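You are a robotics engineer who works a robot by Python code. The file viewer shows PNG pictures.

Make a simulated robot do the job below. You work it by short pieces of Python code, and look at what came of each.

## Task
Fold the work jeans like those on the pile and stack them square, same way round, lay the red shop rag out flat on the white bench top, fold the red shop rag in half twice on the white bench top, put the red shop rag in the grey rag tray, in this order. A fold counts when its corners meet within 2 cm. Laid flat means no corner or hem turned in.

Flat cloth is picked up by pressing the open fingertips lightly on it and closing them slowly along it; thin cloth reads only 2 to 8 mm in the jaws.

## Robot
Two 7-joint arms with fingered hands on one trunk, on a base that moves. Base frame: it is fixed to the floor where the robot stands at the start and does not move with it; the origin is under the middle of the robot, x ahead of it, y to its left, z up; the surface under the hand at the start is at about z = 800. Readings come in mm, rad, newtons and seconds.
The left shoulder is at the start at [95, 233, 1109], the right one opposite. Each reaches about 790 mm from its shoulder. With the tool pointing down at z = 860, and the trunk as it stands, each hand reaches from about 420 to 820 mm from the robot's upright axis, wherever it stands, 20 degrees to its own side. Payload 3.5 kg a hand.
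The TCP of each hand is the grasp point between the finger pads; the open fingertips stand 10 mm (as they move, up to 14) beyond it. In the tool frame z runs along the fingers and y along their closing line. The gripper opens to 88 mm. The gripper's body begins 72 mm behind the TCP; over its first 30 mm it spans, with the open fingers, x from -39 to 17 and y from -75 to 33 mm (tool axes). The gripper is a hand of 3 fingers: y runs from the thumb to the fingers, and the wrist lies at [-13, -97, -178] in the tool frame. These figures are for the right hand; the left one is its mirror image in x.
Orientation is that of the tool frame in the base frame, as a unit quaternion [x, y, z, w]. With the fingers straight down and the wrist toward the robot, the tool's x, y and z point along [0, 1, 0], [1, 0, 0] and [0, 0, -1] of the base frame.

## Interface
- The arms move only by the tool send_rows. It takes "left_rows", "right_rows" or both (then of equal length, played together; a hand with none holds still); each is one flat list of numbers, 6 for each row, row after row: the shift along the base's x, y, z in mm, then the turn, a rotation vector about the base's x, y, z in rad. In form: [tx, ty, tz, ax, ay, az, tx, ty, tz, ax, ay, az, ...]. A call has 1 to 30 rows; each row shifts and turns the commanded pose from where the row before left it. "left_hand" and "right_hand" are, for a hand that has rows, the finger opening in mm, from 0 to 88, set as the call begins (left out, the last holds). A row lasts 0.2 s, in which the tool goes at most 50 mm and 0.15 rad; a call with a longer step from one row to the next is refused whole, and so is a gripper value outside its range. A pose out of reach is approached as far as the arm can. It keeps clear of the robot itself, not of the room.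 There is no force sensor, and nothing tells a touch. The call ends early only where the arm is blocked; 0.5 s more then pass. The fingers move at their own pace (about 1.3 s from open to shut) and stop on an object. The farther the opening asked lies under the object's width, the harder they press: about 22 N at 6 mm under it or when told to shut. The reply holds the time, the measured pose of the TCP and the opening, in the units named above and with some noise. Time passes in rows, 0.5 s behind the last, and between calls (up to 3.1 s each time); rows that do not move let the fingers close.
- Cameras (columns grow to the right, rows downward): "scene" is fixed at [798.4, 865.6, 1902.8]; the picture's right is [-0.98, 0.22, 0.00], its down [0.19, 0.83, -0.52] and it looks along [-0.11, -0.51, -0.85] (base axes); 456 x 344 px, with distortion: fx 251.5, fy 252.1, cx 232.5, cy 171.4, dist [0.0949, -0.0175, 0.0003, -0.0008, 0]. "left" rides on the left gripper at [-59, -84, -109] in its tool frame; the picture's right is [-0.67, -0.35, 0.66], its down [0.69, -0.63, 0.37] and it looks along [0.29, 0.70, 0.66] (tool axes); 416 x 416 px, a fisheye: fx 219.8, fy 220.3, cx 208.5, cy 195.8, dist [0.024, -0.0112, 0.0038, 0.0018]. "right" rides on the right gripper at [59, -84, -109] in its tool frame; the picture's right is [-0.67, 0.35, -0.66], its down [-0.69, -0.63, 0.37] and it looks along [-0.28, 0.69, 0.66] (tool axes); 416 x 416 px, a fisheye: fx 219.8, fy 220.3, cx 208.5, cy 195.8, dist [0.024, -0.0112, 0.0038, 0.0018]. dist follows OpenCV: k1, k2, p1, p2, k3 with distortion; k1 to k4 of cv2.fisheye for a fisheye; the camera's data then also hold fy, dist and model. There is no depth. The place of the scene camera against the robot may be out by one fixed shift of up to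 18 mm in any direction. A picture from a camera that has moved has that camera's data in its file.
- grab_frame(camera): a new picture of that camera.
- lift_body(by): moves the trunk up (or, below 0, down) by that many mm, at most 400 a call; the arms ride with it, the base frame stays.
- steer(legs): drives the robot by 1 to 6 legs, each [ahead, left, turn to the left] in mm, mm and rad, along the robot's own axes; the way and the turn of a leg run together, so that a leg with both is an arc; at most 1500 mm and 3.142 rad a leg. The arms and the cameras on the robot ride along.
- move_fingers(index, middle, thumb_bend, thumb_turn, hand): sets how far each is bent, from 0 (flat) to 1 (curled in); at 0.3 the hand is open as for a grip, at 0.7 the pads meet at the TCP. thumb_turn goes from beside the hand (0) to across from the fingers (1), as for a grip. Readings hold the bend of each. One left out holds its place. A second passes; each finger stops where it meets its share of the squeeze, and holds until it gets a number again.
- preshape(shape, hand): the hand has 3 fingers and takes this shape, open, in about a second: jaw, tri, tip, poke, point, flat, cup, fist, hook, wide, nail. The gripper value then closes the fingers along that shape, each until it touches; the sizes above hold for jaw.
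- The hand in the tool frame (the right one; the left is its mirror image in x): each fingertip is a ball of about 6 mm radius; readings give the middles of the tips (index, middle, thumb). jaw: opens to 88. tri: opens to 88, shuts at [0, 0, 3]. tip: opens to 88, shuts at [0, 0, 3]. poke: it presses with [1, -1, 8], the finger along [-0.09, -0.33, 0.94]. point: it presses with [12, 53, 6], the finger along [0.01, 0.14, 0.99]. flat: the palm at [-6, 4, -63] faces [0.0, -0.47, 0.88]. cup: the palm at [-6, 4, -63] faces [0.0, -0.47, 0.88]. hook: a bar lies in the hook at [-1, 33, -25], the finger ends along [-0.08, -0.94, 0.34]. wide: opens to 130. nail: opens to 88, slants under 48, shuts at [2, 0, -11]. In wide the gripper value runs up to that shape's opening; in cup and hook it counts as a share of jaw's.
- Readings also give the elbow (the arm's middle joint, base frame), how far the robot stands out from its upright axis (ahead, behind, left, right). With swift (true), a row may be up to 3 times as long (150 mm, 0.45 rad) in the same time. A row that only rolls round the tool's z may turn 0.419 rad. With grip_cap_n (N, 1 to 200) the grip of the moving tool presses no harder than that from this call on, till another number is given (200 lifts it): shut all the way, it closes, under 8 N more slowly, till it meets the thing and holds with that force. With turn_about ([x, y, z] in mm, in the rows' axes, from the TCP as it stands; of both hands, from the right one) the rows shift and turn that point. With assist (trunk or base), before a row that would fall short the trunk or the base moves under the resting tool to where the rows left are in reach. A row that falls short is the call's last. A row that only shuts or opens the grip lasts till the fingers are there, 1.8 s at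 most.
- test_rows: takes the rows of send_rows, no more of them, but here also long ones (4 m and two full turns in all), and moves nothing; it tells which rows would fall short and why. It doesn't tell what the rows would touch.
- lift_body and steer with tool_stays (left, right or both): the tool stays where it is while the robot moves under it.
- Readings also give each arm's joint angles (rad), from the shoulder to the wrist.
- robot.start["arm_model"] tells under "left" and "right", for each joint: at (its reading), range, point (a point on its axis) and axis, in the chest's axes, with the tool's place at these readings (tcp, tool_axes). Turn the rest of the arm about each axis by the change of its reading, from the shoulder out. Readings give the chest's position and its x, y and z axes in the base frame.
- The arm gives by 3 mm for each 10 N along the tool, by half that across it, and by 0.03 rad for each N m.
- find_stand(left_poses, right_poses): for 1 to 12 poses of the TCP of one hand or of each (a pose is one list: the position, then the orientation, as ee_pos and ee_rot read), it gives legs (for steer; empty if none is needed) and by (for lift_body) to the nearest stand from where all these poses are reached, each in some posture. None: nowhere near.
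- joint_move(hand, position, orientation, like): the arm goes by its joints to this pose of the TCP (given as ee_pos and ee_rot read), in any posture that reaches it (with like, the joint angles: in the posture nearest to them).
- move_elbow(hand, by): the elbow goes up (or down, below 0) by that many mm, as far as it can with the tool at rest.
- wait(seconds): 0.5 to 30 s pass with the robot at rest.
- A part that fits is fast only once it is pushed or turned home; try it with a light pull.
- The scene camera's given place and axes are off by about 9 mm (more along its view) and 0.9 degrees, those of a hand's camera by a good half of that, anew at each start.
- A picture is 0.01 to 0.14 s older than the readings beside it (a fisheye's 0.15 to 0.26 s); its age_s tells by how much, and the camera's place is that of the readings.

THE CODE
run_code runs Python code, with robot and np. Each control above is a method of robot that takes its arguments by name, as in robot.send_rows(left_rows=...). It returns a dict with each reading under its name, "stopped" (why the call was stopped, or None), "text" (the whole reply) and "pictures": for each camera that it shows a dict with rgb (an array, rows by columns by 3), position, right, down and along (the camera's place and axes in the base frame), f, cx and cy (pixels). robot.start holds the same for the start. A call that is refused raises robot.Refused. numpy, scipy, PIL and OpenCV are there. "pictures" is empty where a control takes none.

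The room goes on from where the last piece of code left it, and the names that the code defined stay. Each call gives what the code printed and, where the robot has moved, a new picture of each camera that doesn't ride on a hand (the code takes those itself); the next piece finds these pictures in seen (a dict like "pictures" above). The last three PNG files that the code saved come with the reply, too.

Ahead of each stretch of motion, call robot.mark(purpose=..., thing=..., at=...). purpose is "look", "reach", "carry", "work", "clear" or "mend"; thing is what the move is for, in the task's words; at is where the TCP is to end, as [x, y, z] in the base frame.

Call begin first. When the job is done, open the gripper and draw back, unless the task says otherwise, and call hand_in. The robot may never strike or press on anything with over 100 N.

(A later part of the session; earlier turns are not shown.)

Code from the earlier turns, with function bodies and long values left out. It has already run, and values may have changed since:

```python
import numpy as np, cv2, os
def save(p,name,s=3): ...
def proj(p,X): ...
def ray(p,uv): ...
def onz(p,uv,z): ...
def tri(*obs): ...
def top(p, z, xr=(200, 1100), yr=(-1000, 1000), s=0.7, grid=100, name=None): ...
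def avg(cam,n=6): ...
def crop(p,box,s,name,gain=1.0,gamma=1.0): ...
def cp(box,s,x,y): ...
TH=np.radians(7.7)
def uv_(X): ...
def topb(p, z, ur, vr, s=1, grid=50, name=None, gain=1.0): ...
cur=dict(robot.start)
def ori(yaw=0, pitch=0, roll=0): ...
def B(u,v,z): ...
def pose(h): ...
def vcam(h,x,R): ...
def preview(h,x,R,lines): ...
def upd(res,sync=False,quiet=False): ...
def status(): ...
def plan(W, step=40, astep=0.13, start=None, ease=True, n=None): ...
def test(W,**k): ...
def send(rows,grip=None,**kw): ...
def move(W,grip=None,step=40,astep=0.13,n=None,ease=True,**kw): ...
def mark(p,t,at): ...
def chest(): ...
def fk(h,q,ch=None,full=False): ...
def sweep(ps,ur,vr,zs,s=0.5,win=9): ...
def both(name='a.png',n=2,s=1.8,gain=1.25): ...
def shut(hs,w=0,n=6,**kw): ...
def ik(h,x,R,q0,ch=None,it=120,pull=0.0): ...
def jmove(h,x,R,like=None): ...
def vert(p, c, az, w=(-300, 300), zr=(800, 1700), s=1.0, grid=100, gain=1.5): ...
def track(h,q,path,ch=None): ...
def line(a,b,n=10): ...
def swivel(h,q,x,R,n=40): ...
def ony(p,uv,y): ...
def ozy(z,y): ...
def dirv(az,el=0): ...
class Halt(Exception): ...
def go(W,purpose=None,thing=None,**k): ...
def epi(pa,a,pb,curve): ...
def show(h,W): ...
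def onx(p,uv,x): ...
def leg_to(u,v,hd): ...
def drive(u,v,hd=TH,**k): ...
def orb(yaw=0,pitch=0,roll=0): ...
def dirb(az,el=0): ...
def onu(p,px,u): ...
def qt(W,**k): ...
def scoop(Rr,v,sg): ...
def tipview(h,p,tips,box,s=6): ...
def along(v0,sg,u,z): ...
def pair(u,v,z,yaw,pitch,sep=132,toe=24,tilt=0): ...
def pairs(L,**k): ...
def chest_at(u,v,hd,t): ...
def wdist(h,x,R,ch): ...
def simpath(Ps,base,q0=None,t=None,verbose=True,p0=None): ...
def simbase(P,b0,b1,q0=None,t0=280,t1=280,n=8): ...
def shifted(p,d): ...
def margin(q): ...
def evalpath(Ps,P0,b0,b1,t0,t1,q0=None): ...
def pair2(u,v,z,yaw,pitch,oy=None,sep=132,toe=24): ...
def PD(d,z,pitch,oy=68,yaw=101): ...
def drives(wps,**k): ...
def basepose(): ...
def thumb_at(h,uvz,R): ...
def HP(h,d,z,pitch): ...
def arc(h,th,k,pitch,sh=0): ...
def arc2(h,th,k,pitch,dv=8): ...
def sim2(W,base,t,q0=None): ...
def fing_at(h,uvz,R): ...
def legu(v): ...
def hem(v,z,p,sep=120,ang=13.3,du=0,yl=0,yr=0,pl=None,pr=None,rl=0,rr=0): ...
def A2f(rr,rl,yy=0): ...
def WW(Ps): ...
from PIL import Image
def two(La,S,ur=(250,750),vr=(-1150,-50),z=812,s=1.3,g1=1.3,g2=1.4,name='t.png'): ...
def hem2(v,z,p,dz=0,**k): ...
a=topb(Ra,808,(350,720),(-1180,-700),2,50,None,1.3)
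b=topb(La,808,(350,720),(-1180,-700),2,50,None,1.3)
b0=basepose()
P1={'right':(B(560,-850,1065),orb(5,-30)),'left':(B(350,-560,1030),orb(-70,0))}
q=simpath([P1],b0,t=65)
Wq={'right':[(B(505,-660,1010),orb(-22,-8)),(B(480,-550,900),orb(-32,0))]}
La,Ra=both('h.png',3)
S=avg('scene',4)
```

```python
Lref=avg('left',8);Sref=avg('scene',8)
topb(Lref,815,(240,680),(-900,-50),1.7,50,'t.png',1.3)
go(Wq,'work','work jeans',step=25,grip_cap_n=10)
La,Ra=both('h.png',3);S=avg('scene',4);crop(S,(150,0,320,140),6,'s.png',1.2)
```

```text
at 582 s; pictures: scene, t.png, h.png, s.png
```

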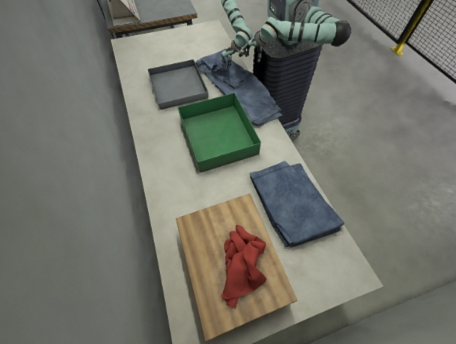

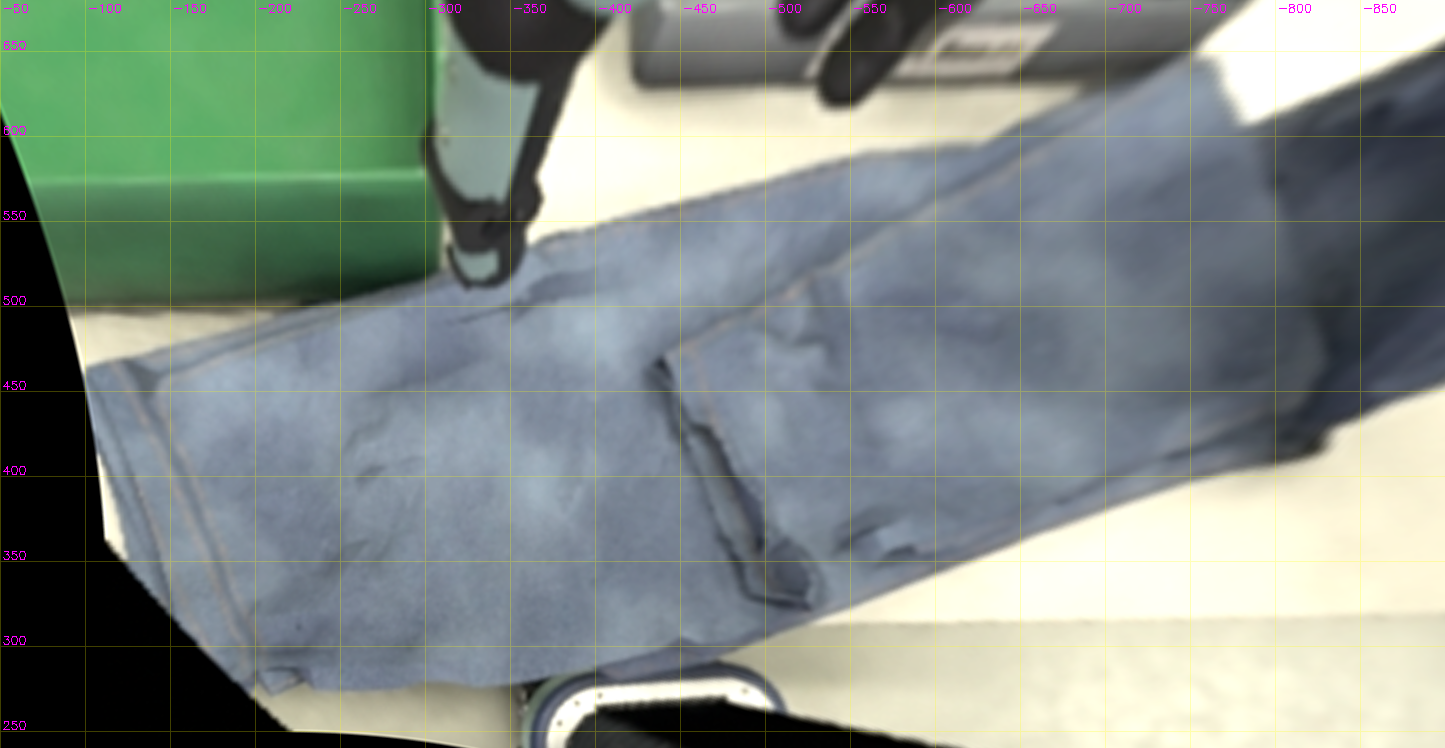

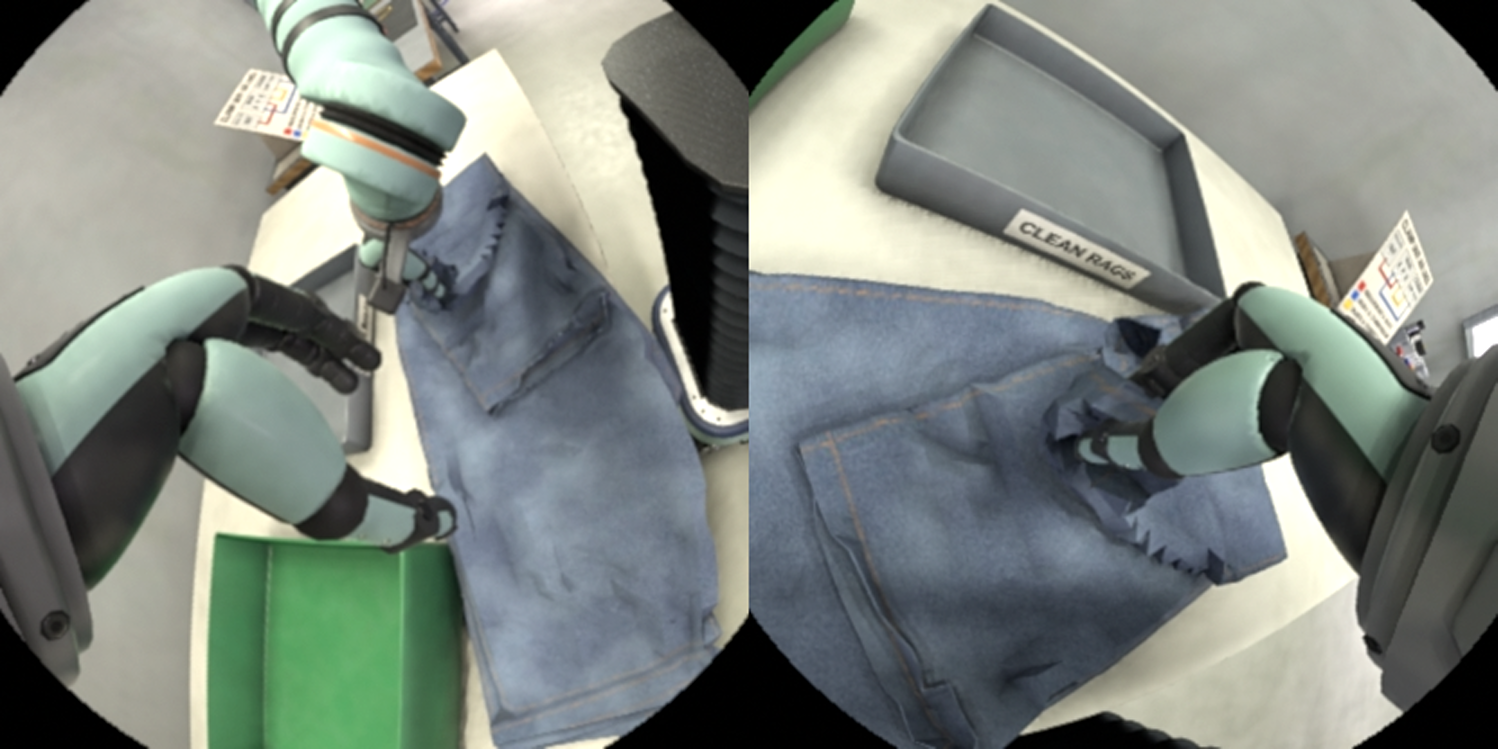

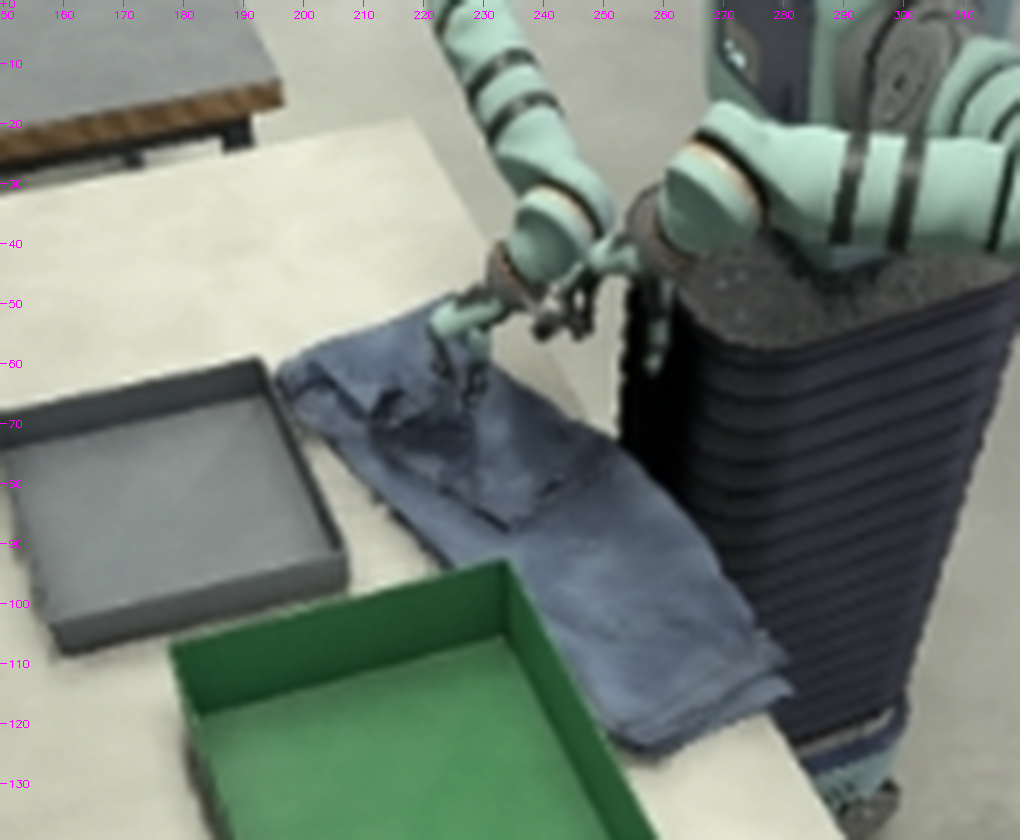

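```python
go({'right':[(B(474,-520,850),orb(-32,5))]},'work','work jeans',step=20,grip_cap_n=10)
Wq={'right':[(B(472,-512,858),orb(-32,5)),(B(475,-515,920),orb(-25,0)),(B(500,-640,1000),orb(15,0))]}
print(qt(Wq,step=22))
mark('clear','work jeans',B(500,-640,1000))
send({'right':np.zeros((2,6))},grip={'right':44})
go(Wq,step=25)
status()
La,Ra=both('h.png',4);S=avg('scene',4);crop(S,(170,30,290,120),8,'s.png',1.3)
a=topb(La,822,(280,680),(-880,-380),2,50,None,1.4);b=topb(Ra,822,(280,680),(-880,-380),2,50,None,1.4)
Image.fromarray(np.vstack([np.asarray(a),np.asarray(b)])).save('t.png')
```

```text
every row is in reach
left [ 443.5 -296.5 1060.4] bench [ 399.8 -353.2 1060.4] w 59.2 err [ 0.7 -0.2 -1.4] 0.003 elbow [122.7, -114.4, 1242.1] q [ 0.64  1.83 -0.36  2.15  2.5  -1.14 -0.26]
right [ 581.1 -566.   997.9] bench [ 500.  -638.8  997.9] w 44.0 err [-0.1  1.2 -2.1] 0.003 elbow [532.5, -903.0, 1195.3] q [ 1.62  0.74 -1.3   2.03  1.49 -1.73  2.01]
t 586.8 base [120.2, -648.0, 0.194] trunk [-239.0, 216.0] chest [133.4, -646.7, 1161.7]
at 587 s; pictures: scene, h.png, s.png, t.png
```

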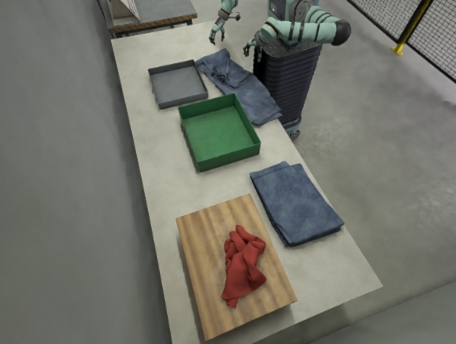

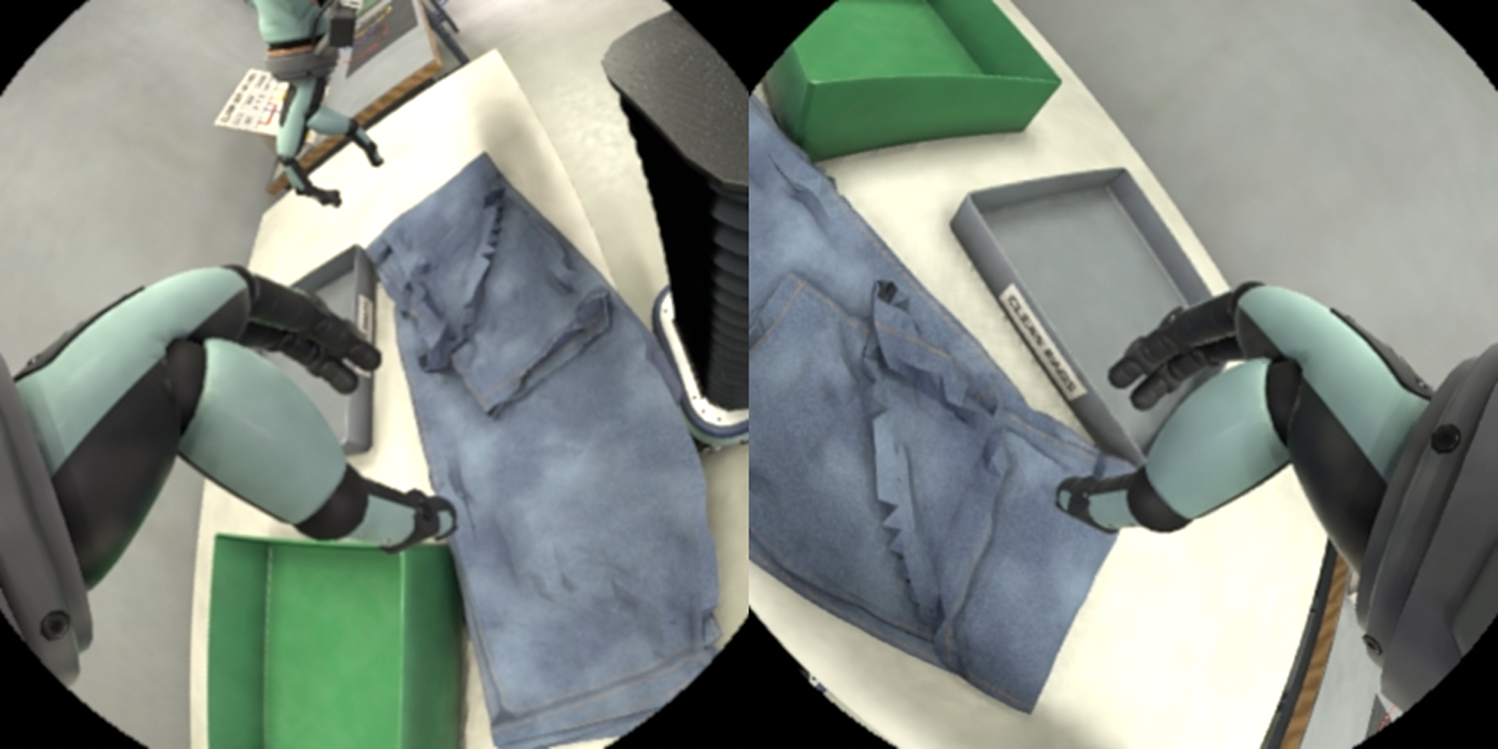

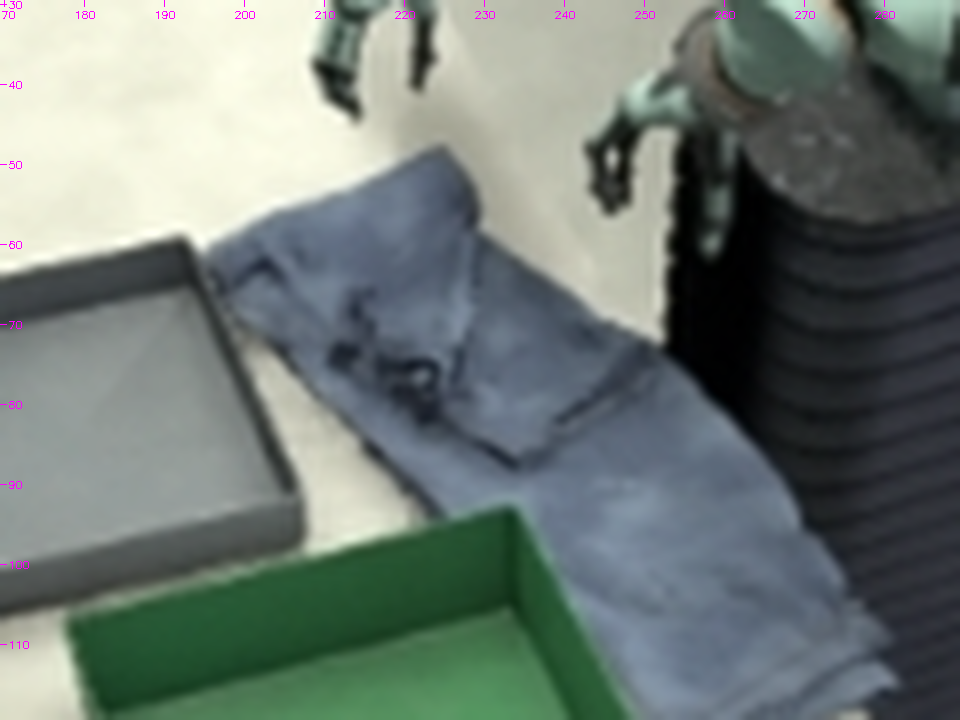

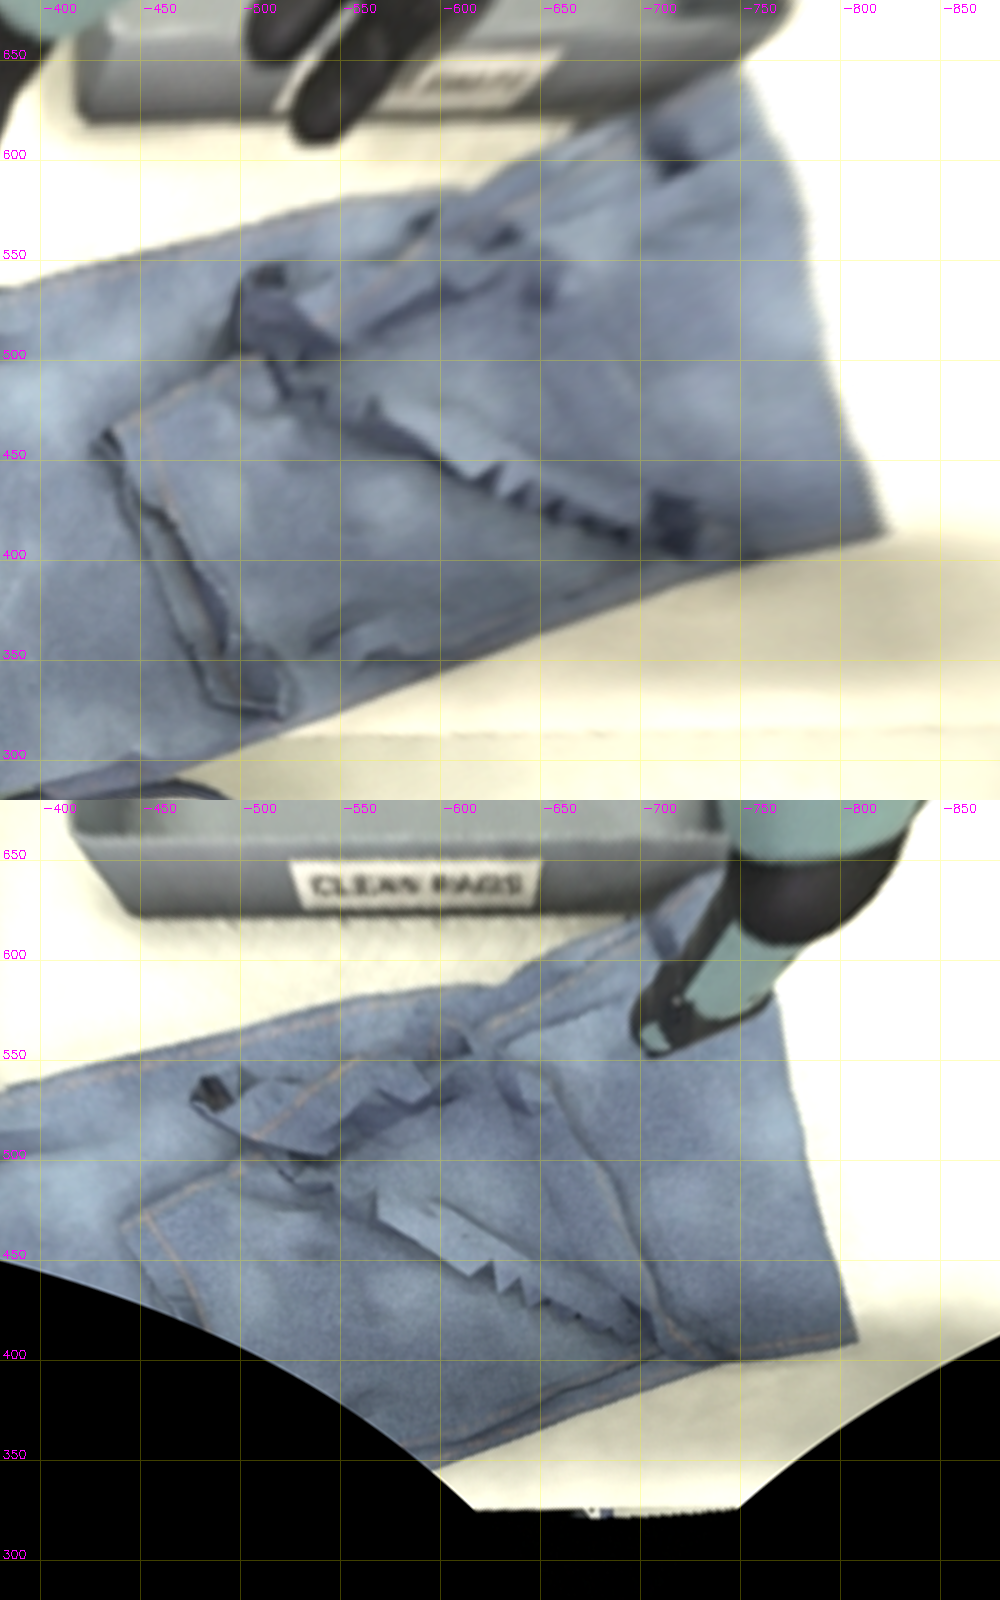

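```python
Ra=avg('right',10);La=avg('left',10)
def enh(p,box,s,name,g=1.0):
    crop(p,box,s,name,1.0)
    im=np.asarray(p['rgb']).astype(np.float32)[box[1]:box[3],box[0]:box[2]]
    im=cv2.resize(im,None,fx=s,fy=s,interpolation=cv2.INTER_CUBIC)
    bl=cv2.GaussianBlur(im,(0,0),s*1.5);im=im+0.9*(im-bl)
    m=np.percentile(im,[1,75]);im=np.clip((im-m[0])/(m[1]-m[0])*200*g+10,0,255).astype(np.uint8)
    for x in range((box[0]//10+1)*10,box[2],10): cv2.putText(im,str(x),(int((x-box[0]+0.5)*s)-10,12),0,0.4,(255,0,255),1);cv2.line(im,(int((x-box[0]+0.5)*s),14),(int((x-box[0]+0.5)*s),20),(255,0,255),1)
    for y in range((box[1]//10+1)*10,box[3],10): cv2.putText(im,str(y),(8,int((y-box[1]+0.5)*s)+4),0,0.4,(255,0,255),1);cv2.line(im,(0,int((y-box[1]+0.5)*s)),(6,int((y-box[1]+0.5)*s)),(255,0,255),1)
    Image.fromarray(im).save(name)
enh(Ra,(30,140,230,400),4.5,'r.png',0.85)
enh(La,(195,75,350,240),6.5,'l.png',0.85)
```

```text
at 587 s; pictures: r.png, l.png
```

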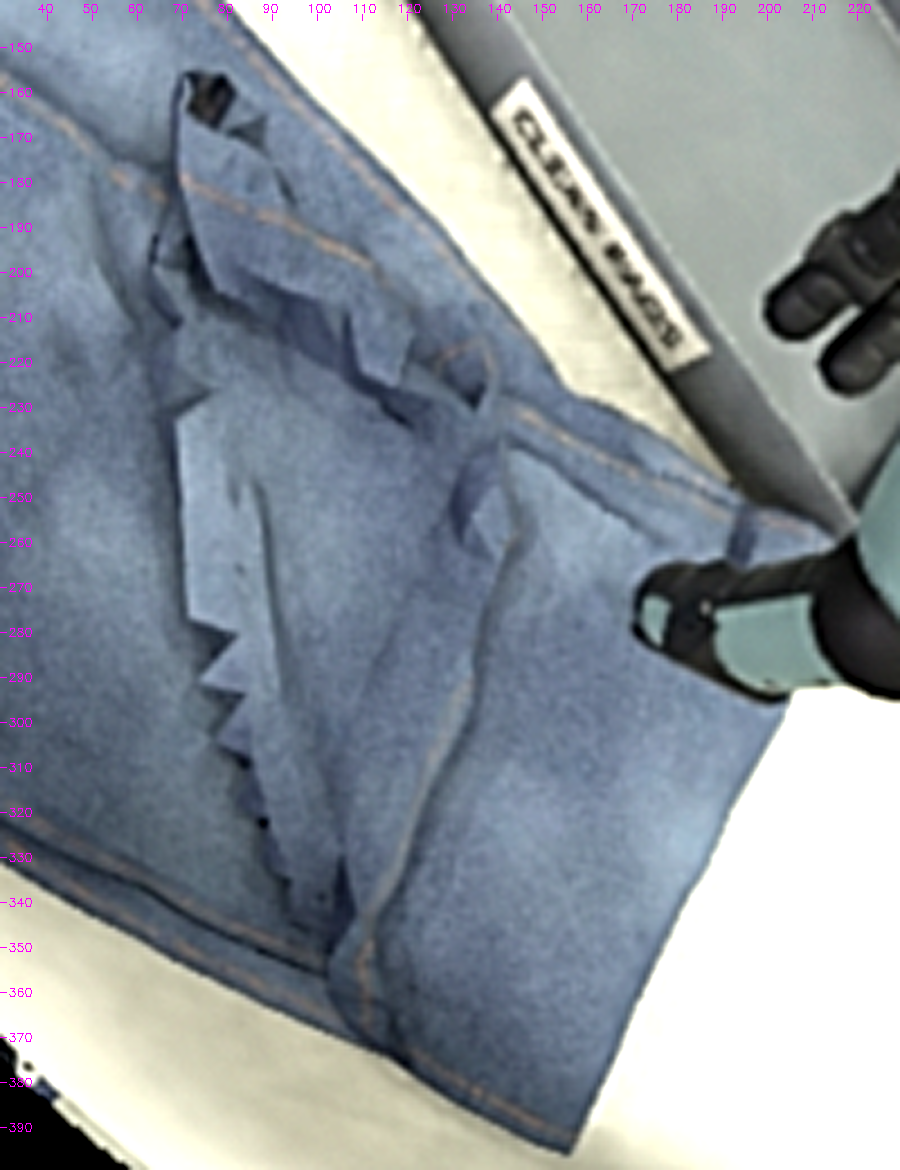

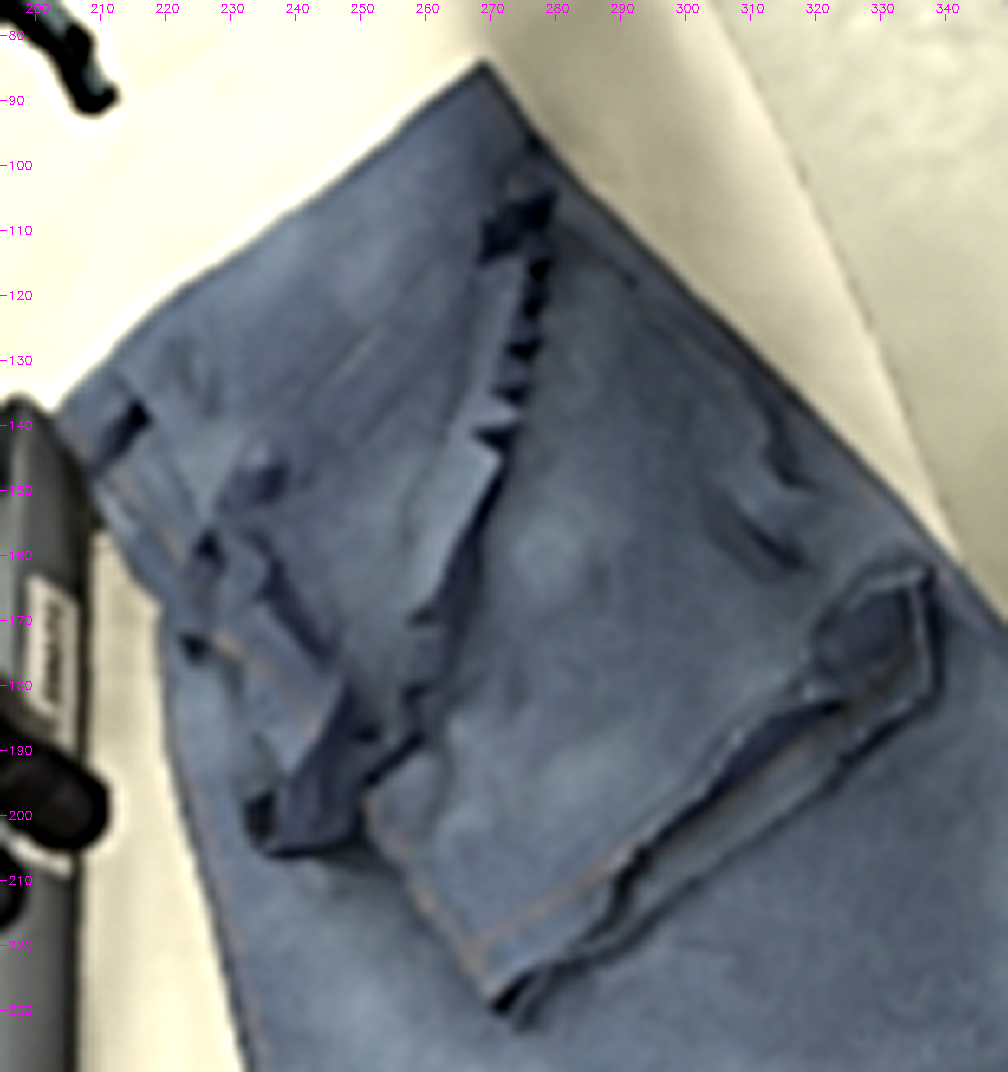

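```python
pts={'bump':((132,257),(238,148)),'roll':((133,225),(226.5,158.5)),'inner corner':((71,156),(235,205)),'dark':((76,161),(234,200)),'top hem in':((24.5,153),(270.5,229.5)),'F2 out':((157,395),(269,84)),'saw':((82,281),(268,141.5)),'saw2':((76,224),(258,170)),'pocket':((195,259),(214,139))}
for n,(a,b) in pts.items():
    X,e=tri((Ra,a),(La,b));print(n,uv_(X).round(),e)
def stereo(pa,pb,ur,vr,zs,s=1.0,win=15):
    # plane sweep between two pictures: height map in the bench frame
    us=np.arange(ur[1],ur[0],-1/s);vs=np.arange(vr[1],vr[0],-1/s);V,U=np.meshgrid(vs,us)
    c,sn=np.cos(TH),np.sin(TH);X=U*c-V*sn;Y=U*sn+V*c;sc=[]
    def ch(p):
        im=np.asarray(p['rgb']).astype(np.float32);return np.dstack([np.log(im.mean(2)+5),2*np.log((im[...,0]+5)/(im[...,2]+5))])
    A,Bm=ch(pa),ch(pb)
    for z in zs:
        Wd=np.dstack([X,Y,np.full_like(X,z)]);o=[]
        for p,im in((pa,A),(pb,Bm)):
            uv=proj(p,Wd).astype(np.float32);w=cv2.remap(im,uv[...,0],uv[...,1],cv2.INTER_LINEAR)
            w=cv2.GaussianBlur(w,(0,0),1.5*s);o.append(w-cv2.GaussianBlur(w,(0,0),8*s))
        f=lambda x:cv2.GaussianBlur(x.sum(2),(0,0),win*s)
        sc.append(f(o[0]*o[1])/np.sqrt(f(o[0]**2)*f(o[1]**2)+1e-10))
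    sc=np.array(sc);return np.array(zs)[sc.argmax(0)],sc.max(0),us,vs
H,C_,us,vs=stereo(Ra,La,(380,600),(-780,-460),np.arange(800,860,1.),win=10)
print('    ',' '.join('%5d'%v for v in vs[10::20]))
for i in range(10,len(us),20): print(int(us[i]),' '.join(('%5d'%H[i,j] if C_[i,j]>0.55 else '    .') for j in range(10,len(vs),20)))
```

```text
bump [ 522. -641.  830.] [0.1, 0.1]
roll [ 541. -607.  850.] [0.0, 0.0]
inner corner [ 520. -487.  850.] [2.1, 2.1]
dark [ 521. -498.  852.] [1.6, 1.6]
top hem in [ 471. -437.  811.] [0.5, 0.5]
F2 out [ 410. -800.  836.] [1.8, 1.8]
saw [ 448. -626.  824.] [1.3, 1.3]
saw2 [ 482. -565.  824.] [3.0, 3.0]
pocket [ 596. -706.  836.] [4.0, 4.0]
      -470  -490  -510  -530  -550  -570  -590  -610  -630  -650  -670  -690  -710  -730  -750  -770
590   810   812   814   814   808   808   828   815   811   814   816     .     .     .     .   807
570   823   828   825   828   832   811   852     .     .     .   822     .     .     .     .   838
550   843   846   837   848     .     .   857   846     .     .   829     .     .     .   835   837
530   845   851   852   859   857     .   819   818   837     .     .     .     .     .   833   833
510   810     .   853     .     .   852   828   824   834   837     .     .   837   837   833   832
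490   816   813   814     .   818   823   824   823   821   825   833   834   838   836   835   834
470   816   814   810   811   810   823   824   824   824   825     .     .   839   836     .     .
450     .     .   810   809   808   820   822   822   825   825   827   839     .     .     .     .
430     .     .     .     .   809   809   820   821     .   824   825   839     .   843   839   835
410     .     .     .     .     .   809   812     .   811   818   822     .     .     .   835   830
390     .     .     .     .     .     .     .   810     .   819     .   824   828   800   808   828
at 587 s; pictures: none, as the robot has not moved
```

```python
Rl=orb(-75,-42)
print(cur['left_fingertips'])
Wq={'right':[(B(480,-760,985),orb(50,5)),(B(470,-850,960),orb(80,10)),(B(470,-860,950),orb(85,12))],
    'left':[(B(420,-420,1040),orb(-60,-8)),(B(490,-560,970),orb(-70,-28)),(B(545,-635,895),Rl)]}
print(qt(Wq))
go(Wq,'reach','work jeans',grip={'left':46})
status()
La,Ra=both('h.png',5)
```

```text
[[-5.0, 34.9, 2.4], [8.9, 35.7, 2.6], [-0.3, -37.7, 2.8]]
every row is in reach
left [ 625.7 -556.7  894.7] bench [ 545.5 -635.5  894.7] w 46.2 err [ 0.5 -0.4 -0.3] 0.004 elbow [442.7, -398.9, 1119.7] q [ 1.54  0.22 -1.25  0.96  2.   -1.92  0.29]
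right [ 578.6 -788.9  949.6] bench [ 467.7 -859.3  949.6] w 44.0 err [-2.4  0.4 -0.4] 0.003 elbow [400.6, -1122.7, 1159.2] q [ 0.87  1.47 -0.88  1.97  2.48 -0.97 -0.8 ]
t 590.7 base [120.2, -648.0, 0.194] trunk [-239.0, 216.0] chest [133.1, -649.7, 1162.5]
at 591 s; pictures: scene, h.png
```

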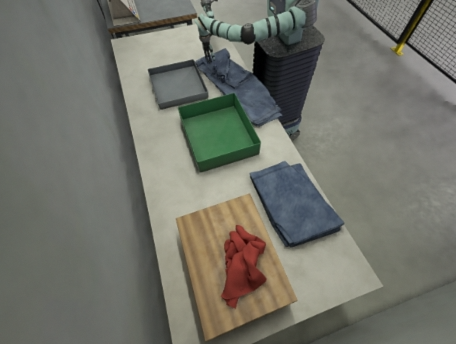

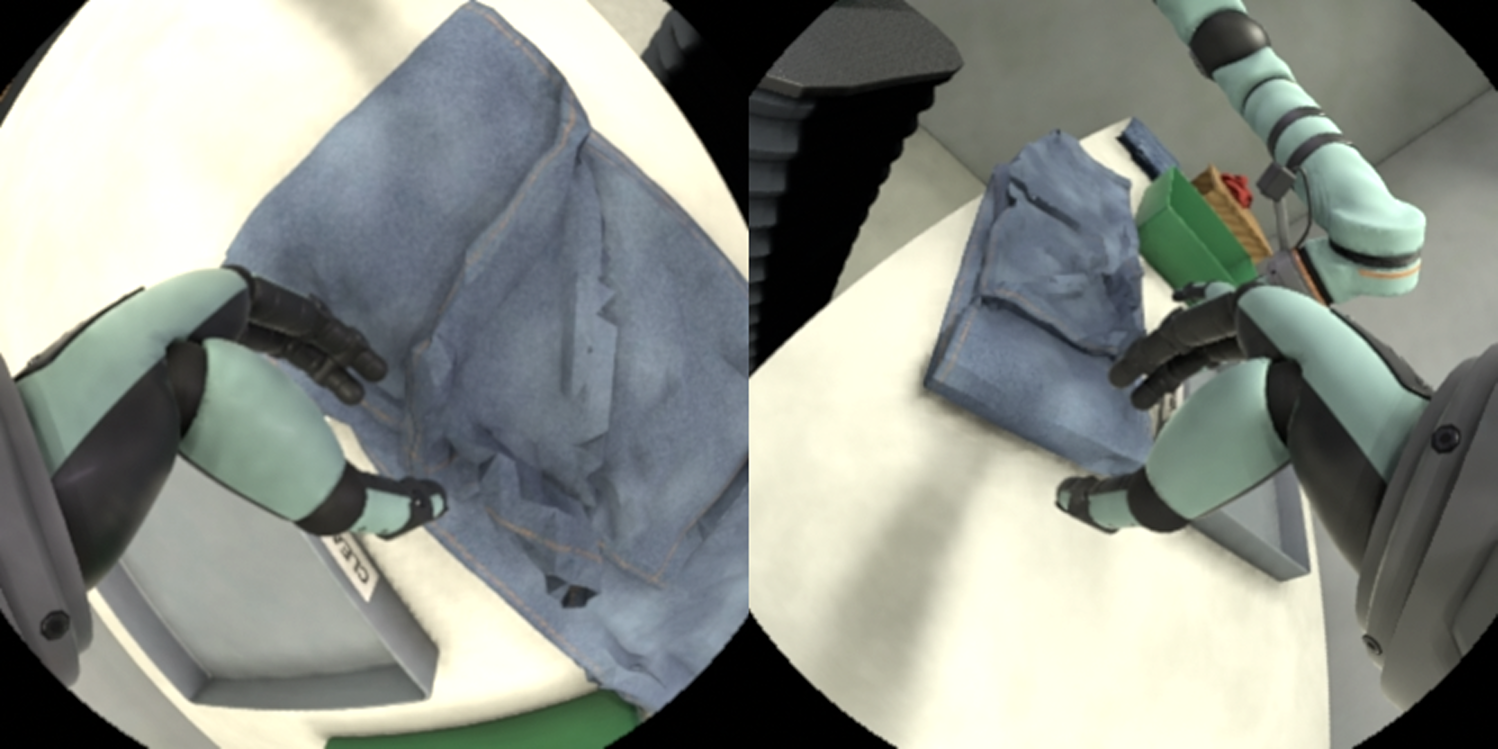

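```python
La=avg('left',10);Ra=avg('right',8)
enh(La,(190,160,360,350),6,'l.png',0.85)
enh(Ra,(110,120,240,240),7,'r.png',0.85)
topb(La,830,(430,640),(-740,-460),4,20,'t.png',1.7);print(uv_(La['position']))
```

```text
[ 492.7 -659.8 1031.6]
at 591 s; pictures: l.png, r.png, t.png
```

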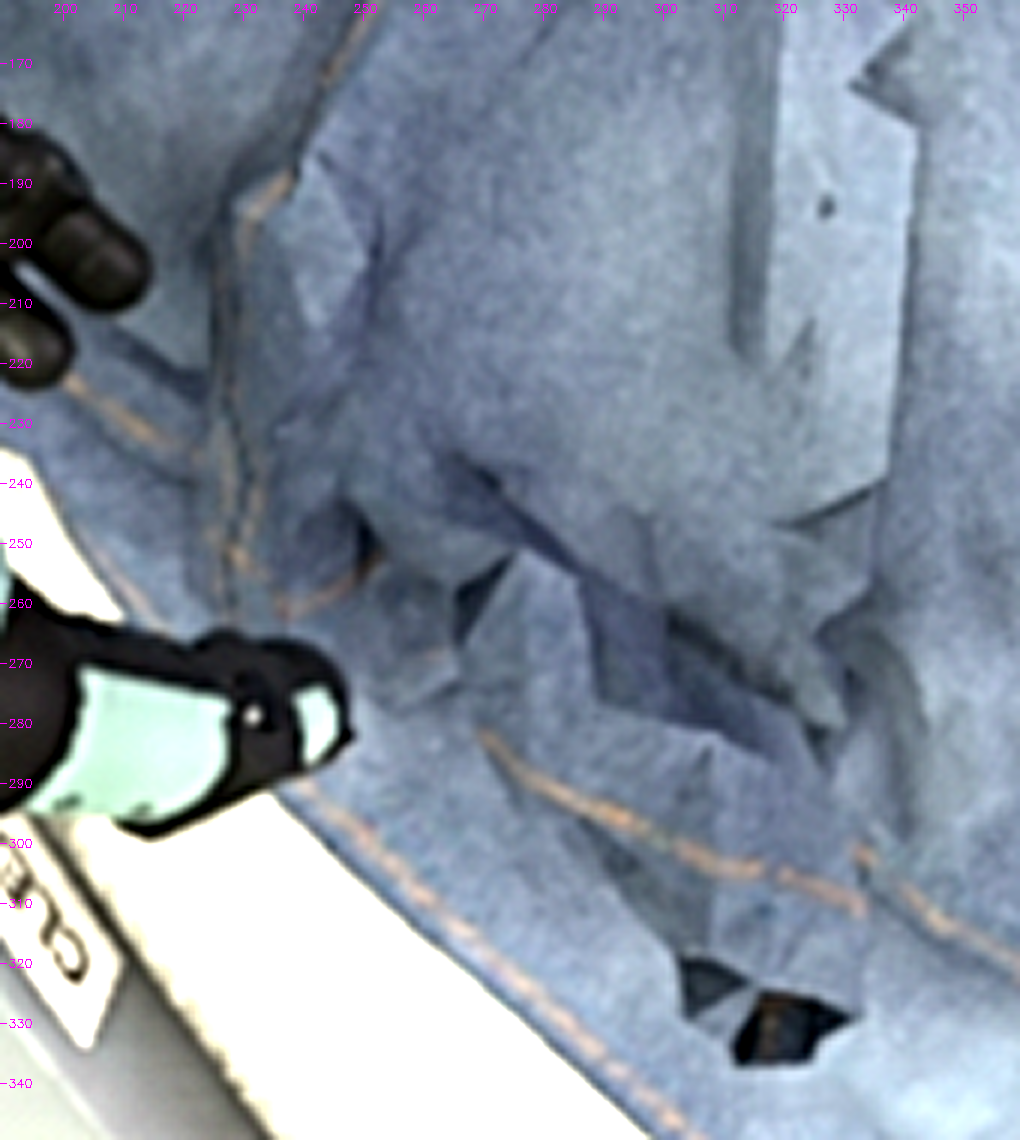

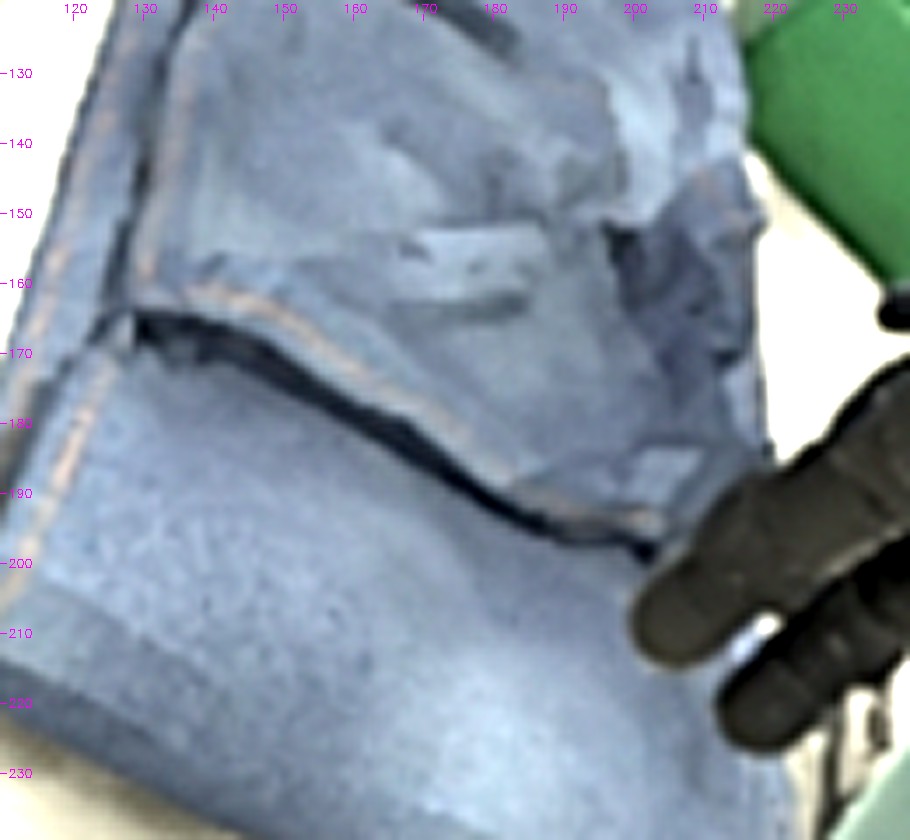

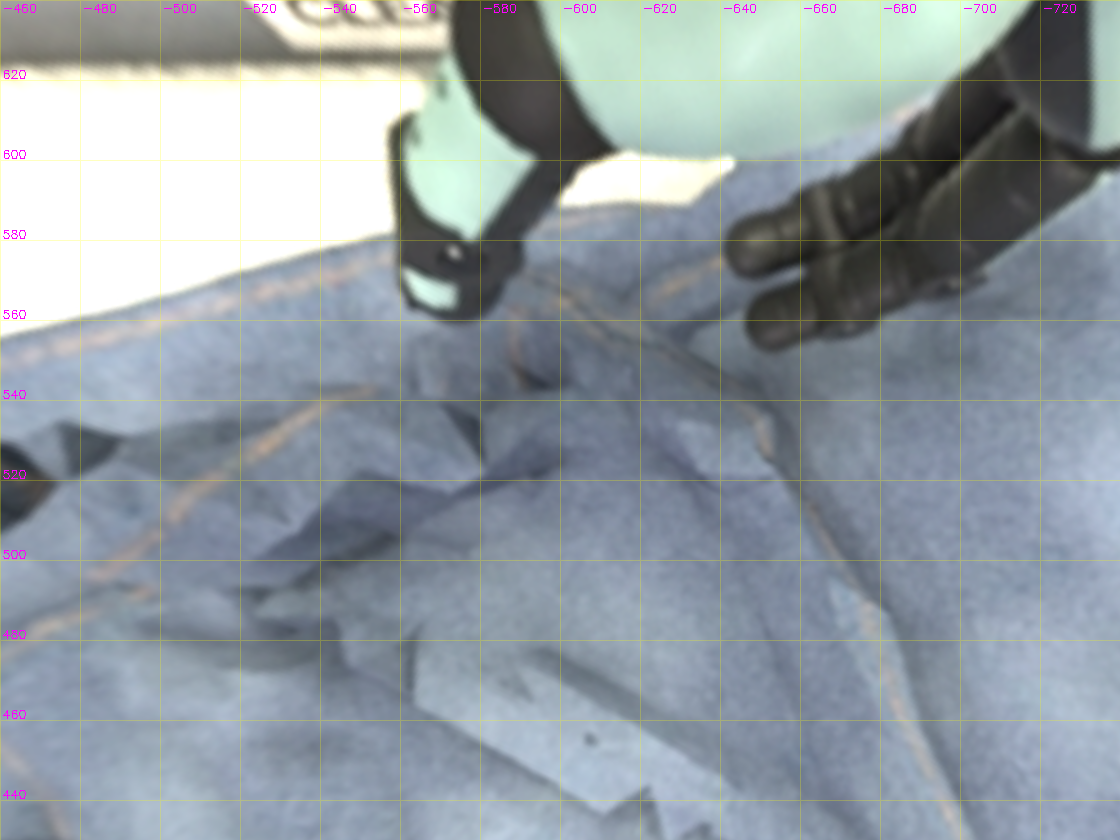

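```python
Rl=orb(-65,-42)
Wq={'left':[(fing_at('left',(572,-650,842),Rl),Rl),(fing_at('left',(566,-636,832),Rl),Rl),(fing_at('left',(551,-604,831),Rl),Rl)]}
go(Wq,'reach','work jeans',step=12)
La,Ra=both('h.png',4)
enh(La,(150,130,360,350),4.5,'l.png',0.85)
```

```text
at 593 s; pictures: scene, h.png, l.png
```

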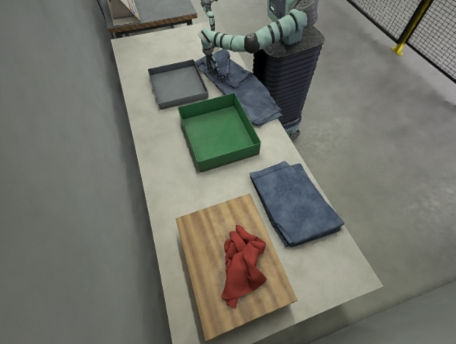

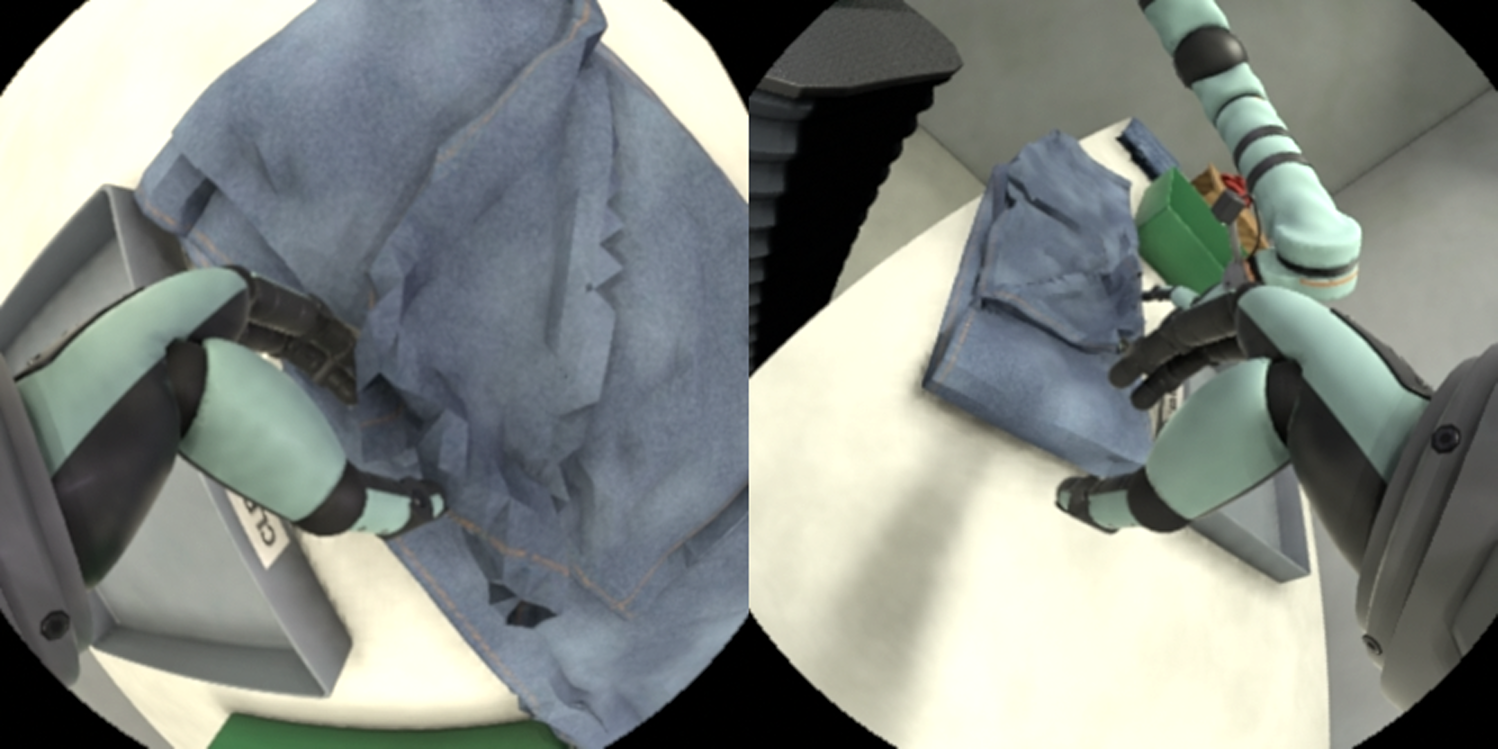

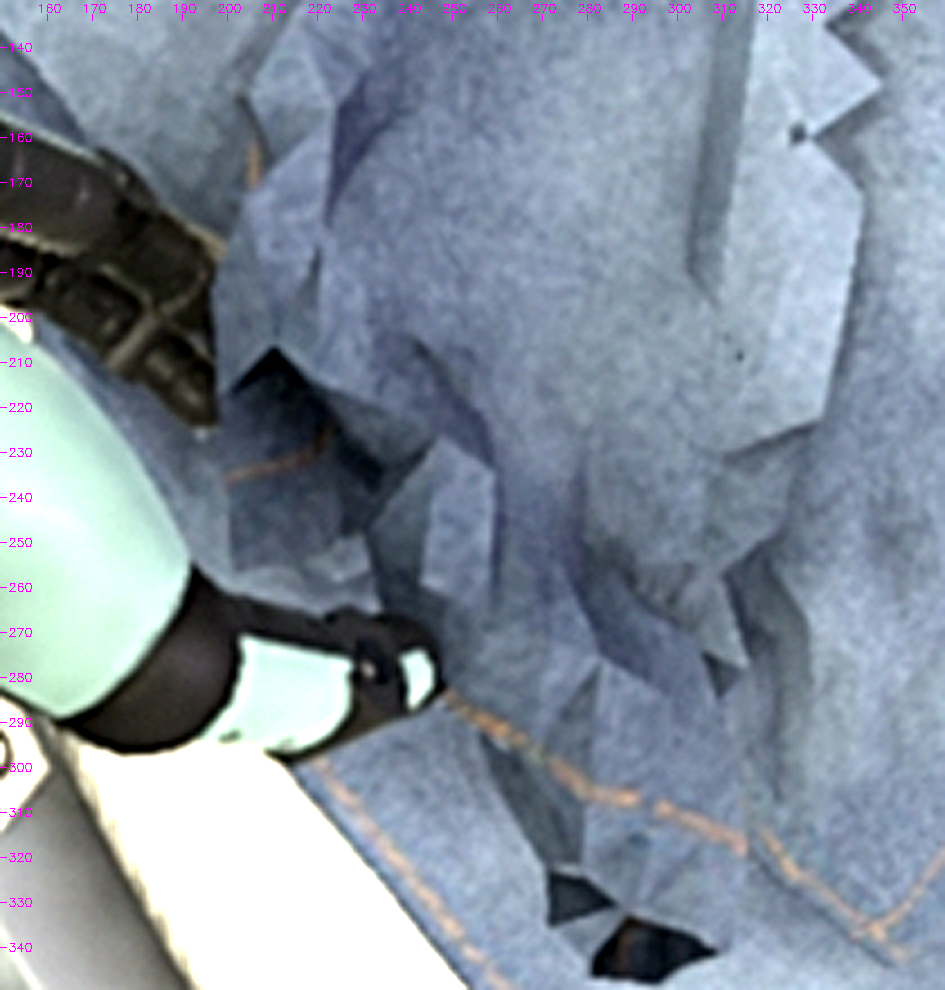

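```python
go({'left':[(fing_at('left',(566,-636,831),Rl),Rl),(fing_at('left',(568,-640,822),Rl),Rl)]},'mend','work jeans',step=12)
La=avg('left',5)
enh(La,(150,130,360,350),4.5,'l.png',0.85)
print(uv_(La['position']))
```

```text
[ 510.  -655.6  979.8]
at 594 s; pictures: scene, l.png
```

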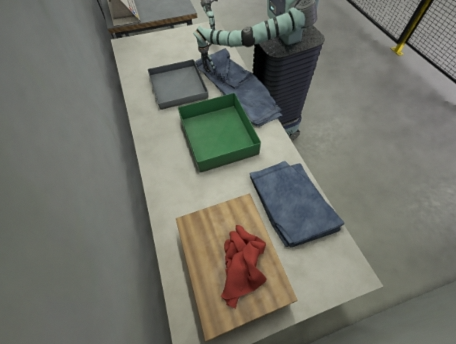

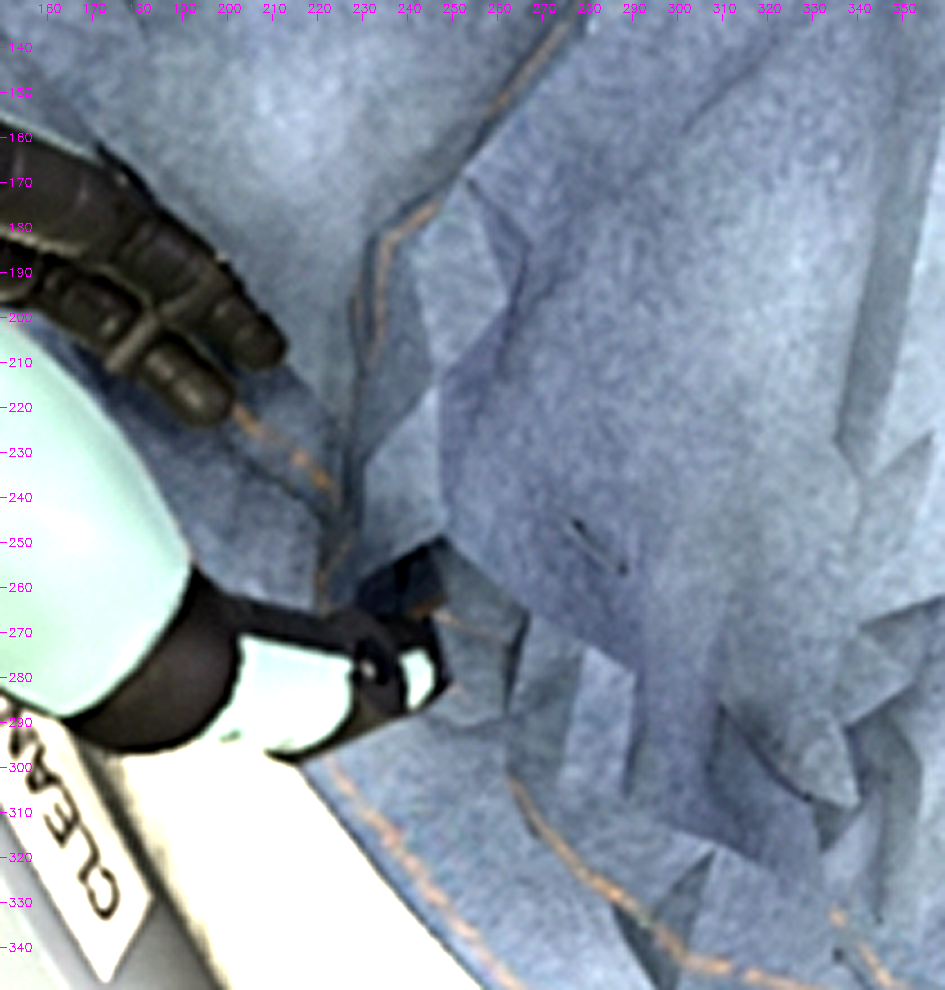

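```python
def cam_at(p,h,x,R):
    x0,R0_=pose(h);T=R*R0_.inv();q=dict(p);q['position']=x+T.apply(p['position']-x0)
    for k_ in('right','down','along'): q[k_]=T.apply(p[k_])
    return q
Ra=avg('right',2)
Rold=cam_at(Ra,'right',B(500,-638.8,997.9),orb(15,0))
for n,a,b in[('kink',(143,261),(233,183)),('seam mid',(140,240),(228,222)),('seam top',(138,219),(222,258)),('dark',(133,224),(243,255)),('bump',(131,254),(262,197))]:
    X,e=tri((Rold,a),(La,b));print(n,uv_(X).round(),e)
print([uv_(pose('left')[0]+pose('left')[1].apply(f)).round() for f in cur['left_fingertips']])
```

```text
kink [ 533. -653.  832.] [4.2, 4.2]
seam mid [ 544. -629.  840.] [2.9, 2.9]
seam top [ 556. -605.  844.] [1.3, 1.3]
dark [ 540. -607.  854.] [0.9, 0.9]
bump [ 518. -636.  841.] [1.1, 1.1]
[array([ 563., -641.,  822.]), array([ 576., -635.,  822.]), array([ 550., -600.,  860.])]
at 594 s; pictures: none, as the robot has not moved
```

```python
go({'left':[(fing_at('left',(547,-604,822),Rl),Rl)]},'reach','work jeans',step=10)
La=avg('left',5)
enh(La,(150,130,360,350),4.5,'l.png',0.85)
```

```text
at 596 s; pictures: scene, l.png
```

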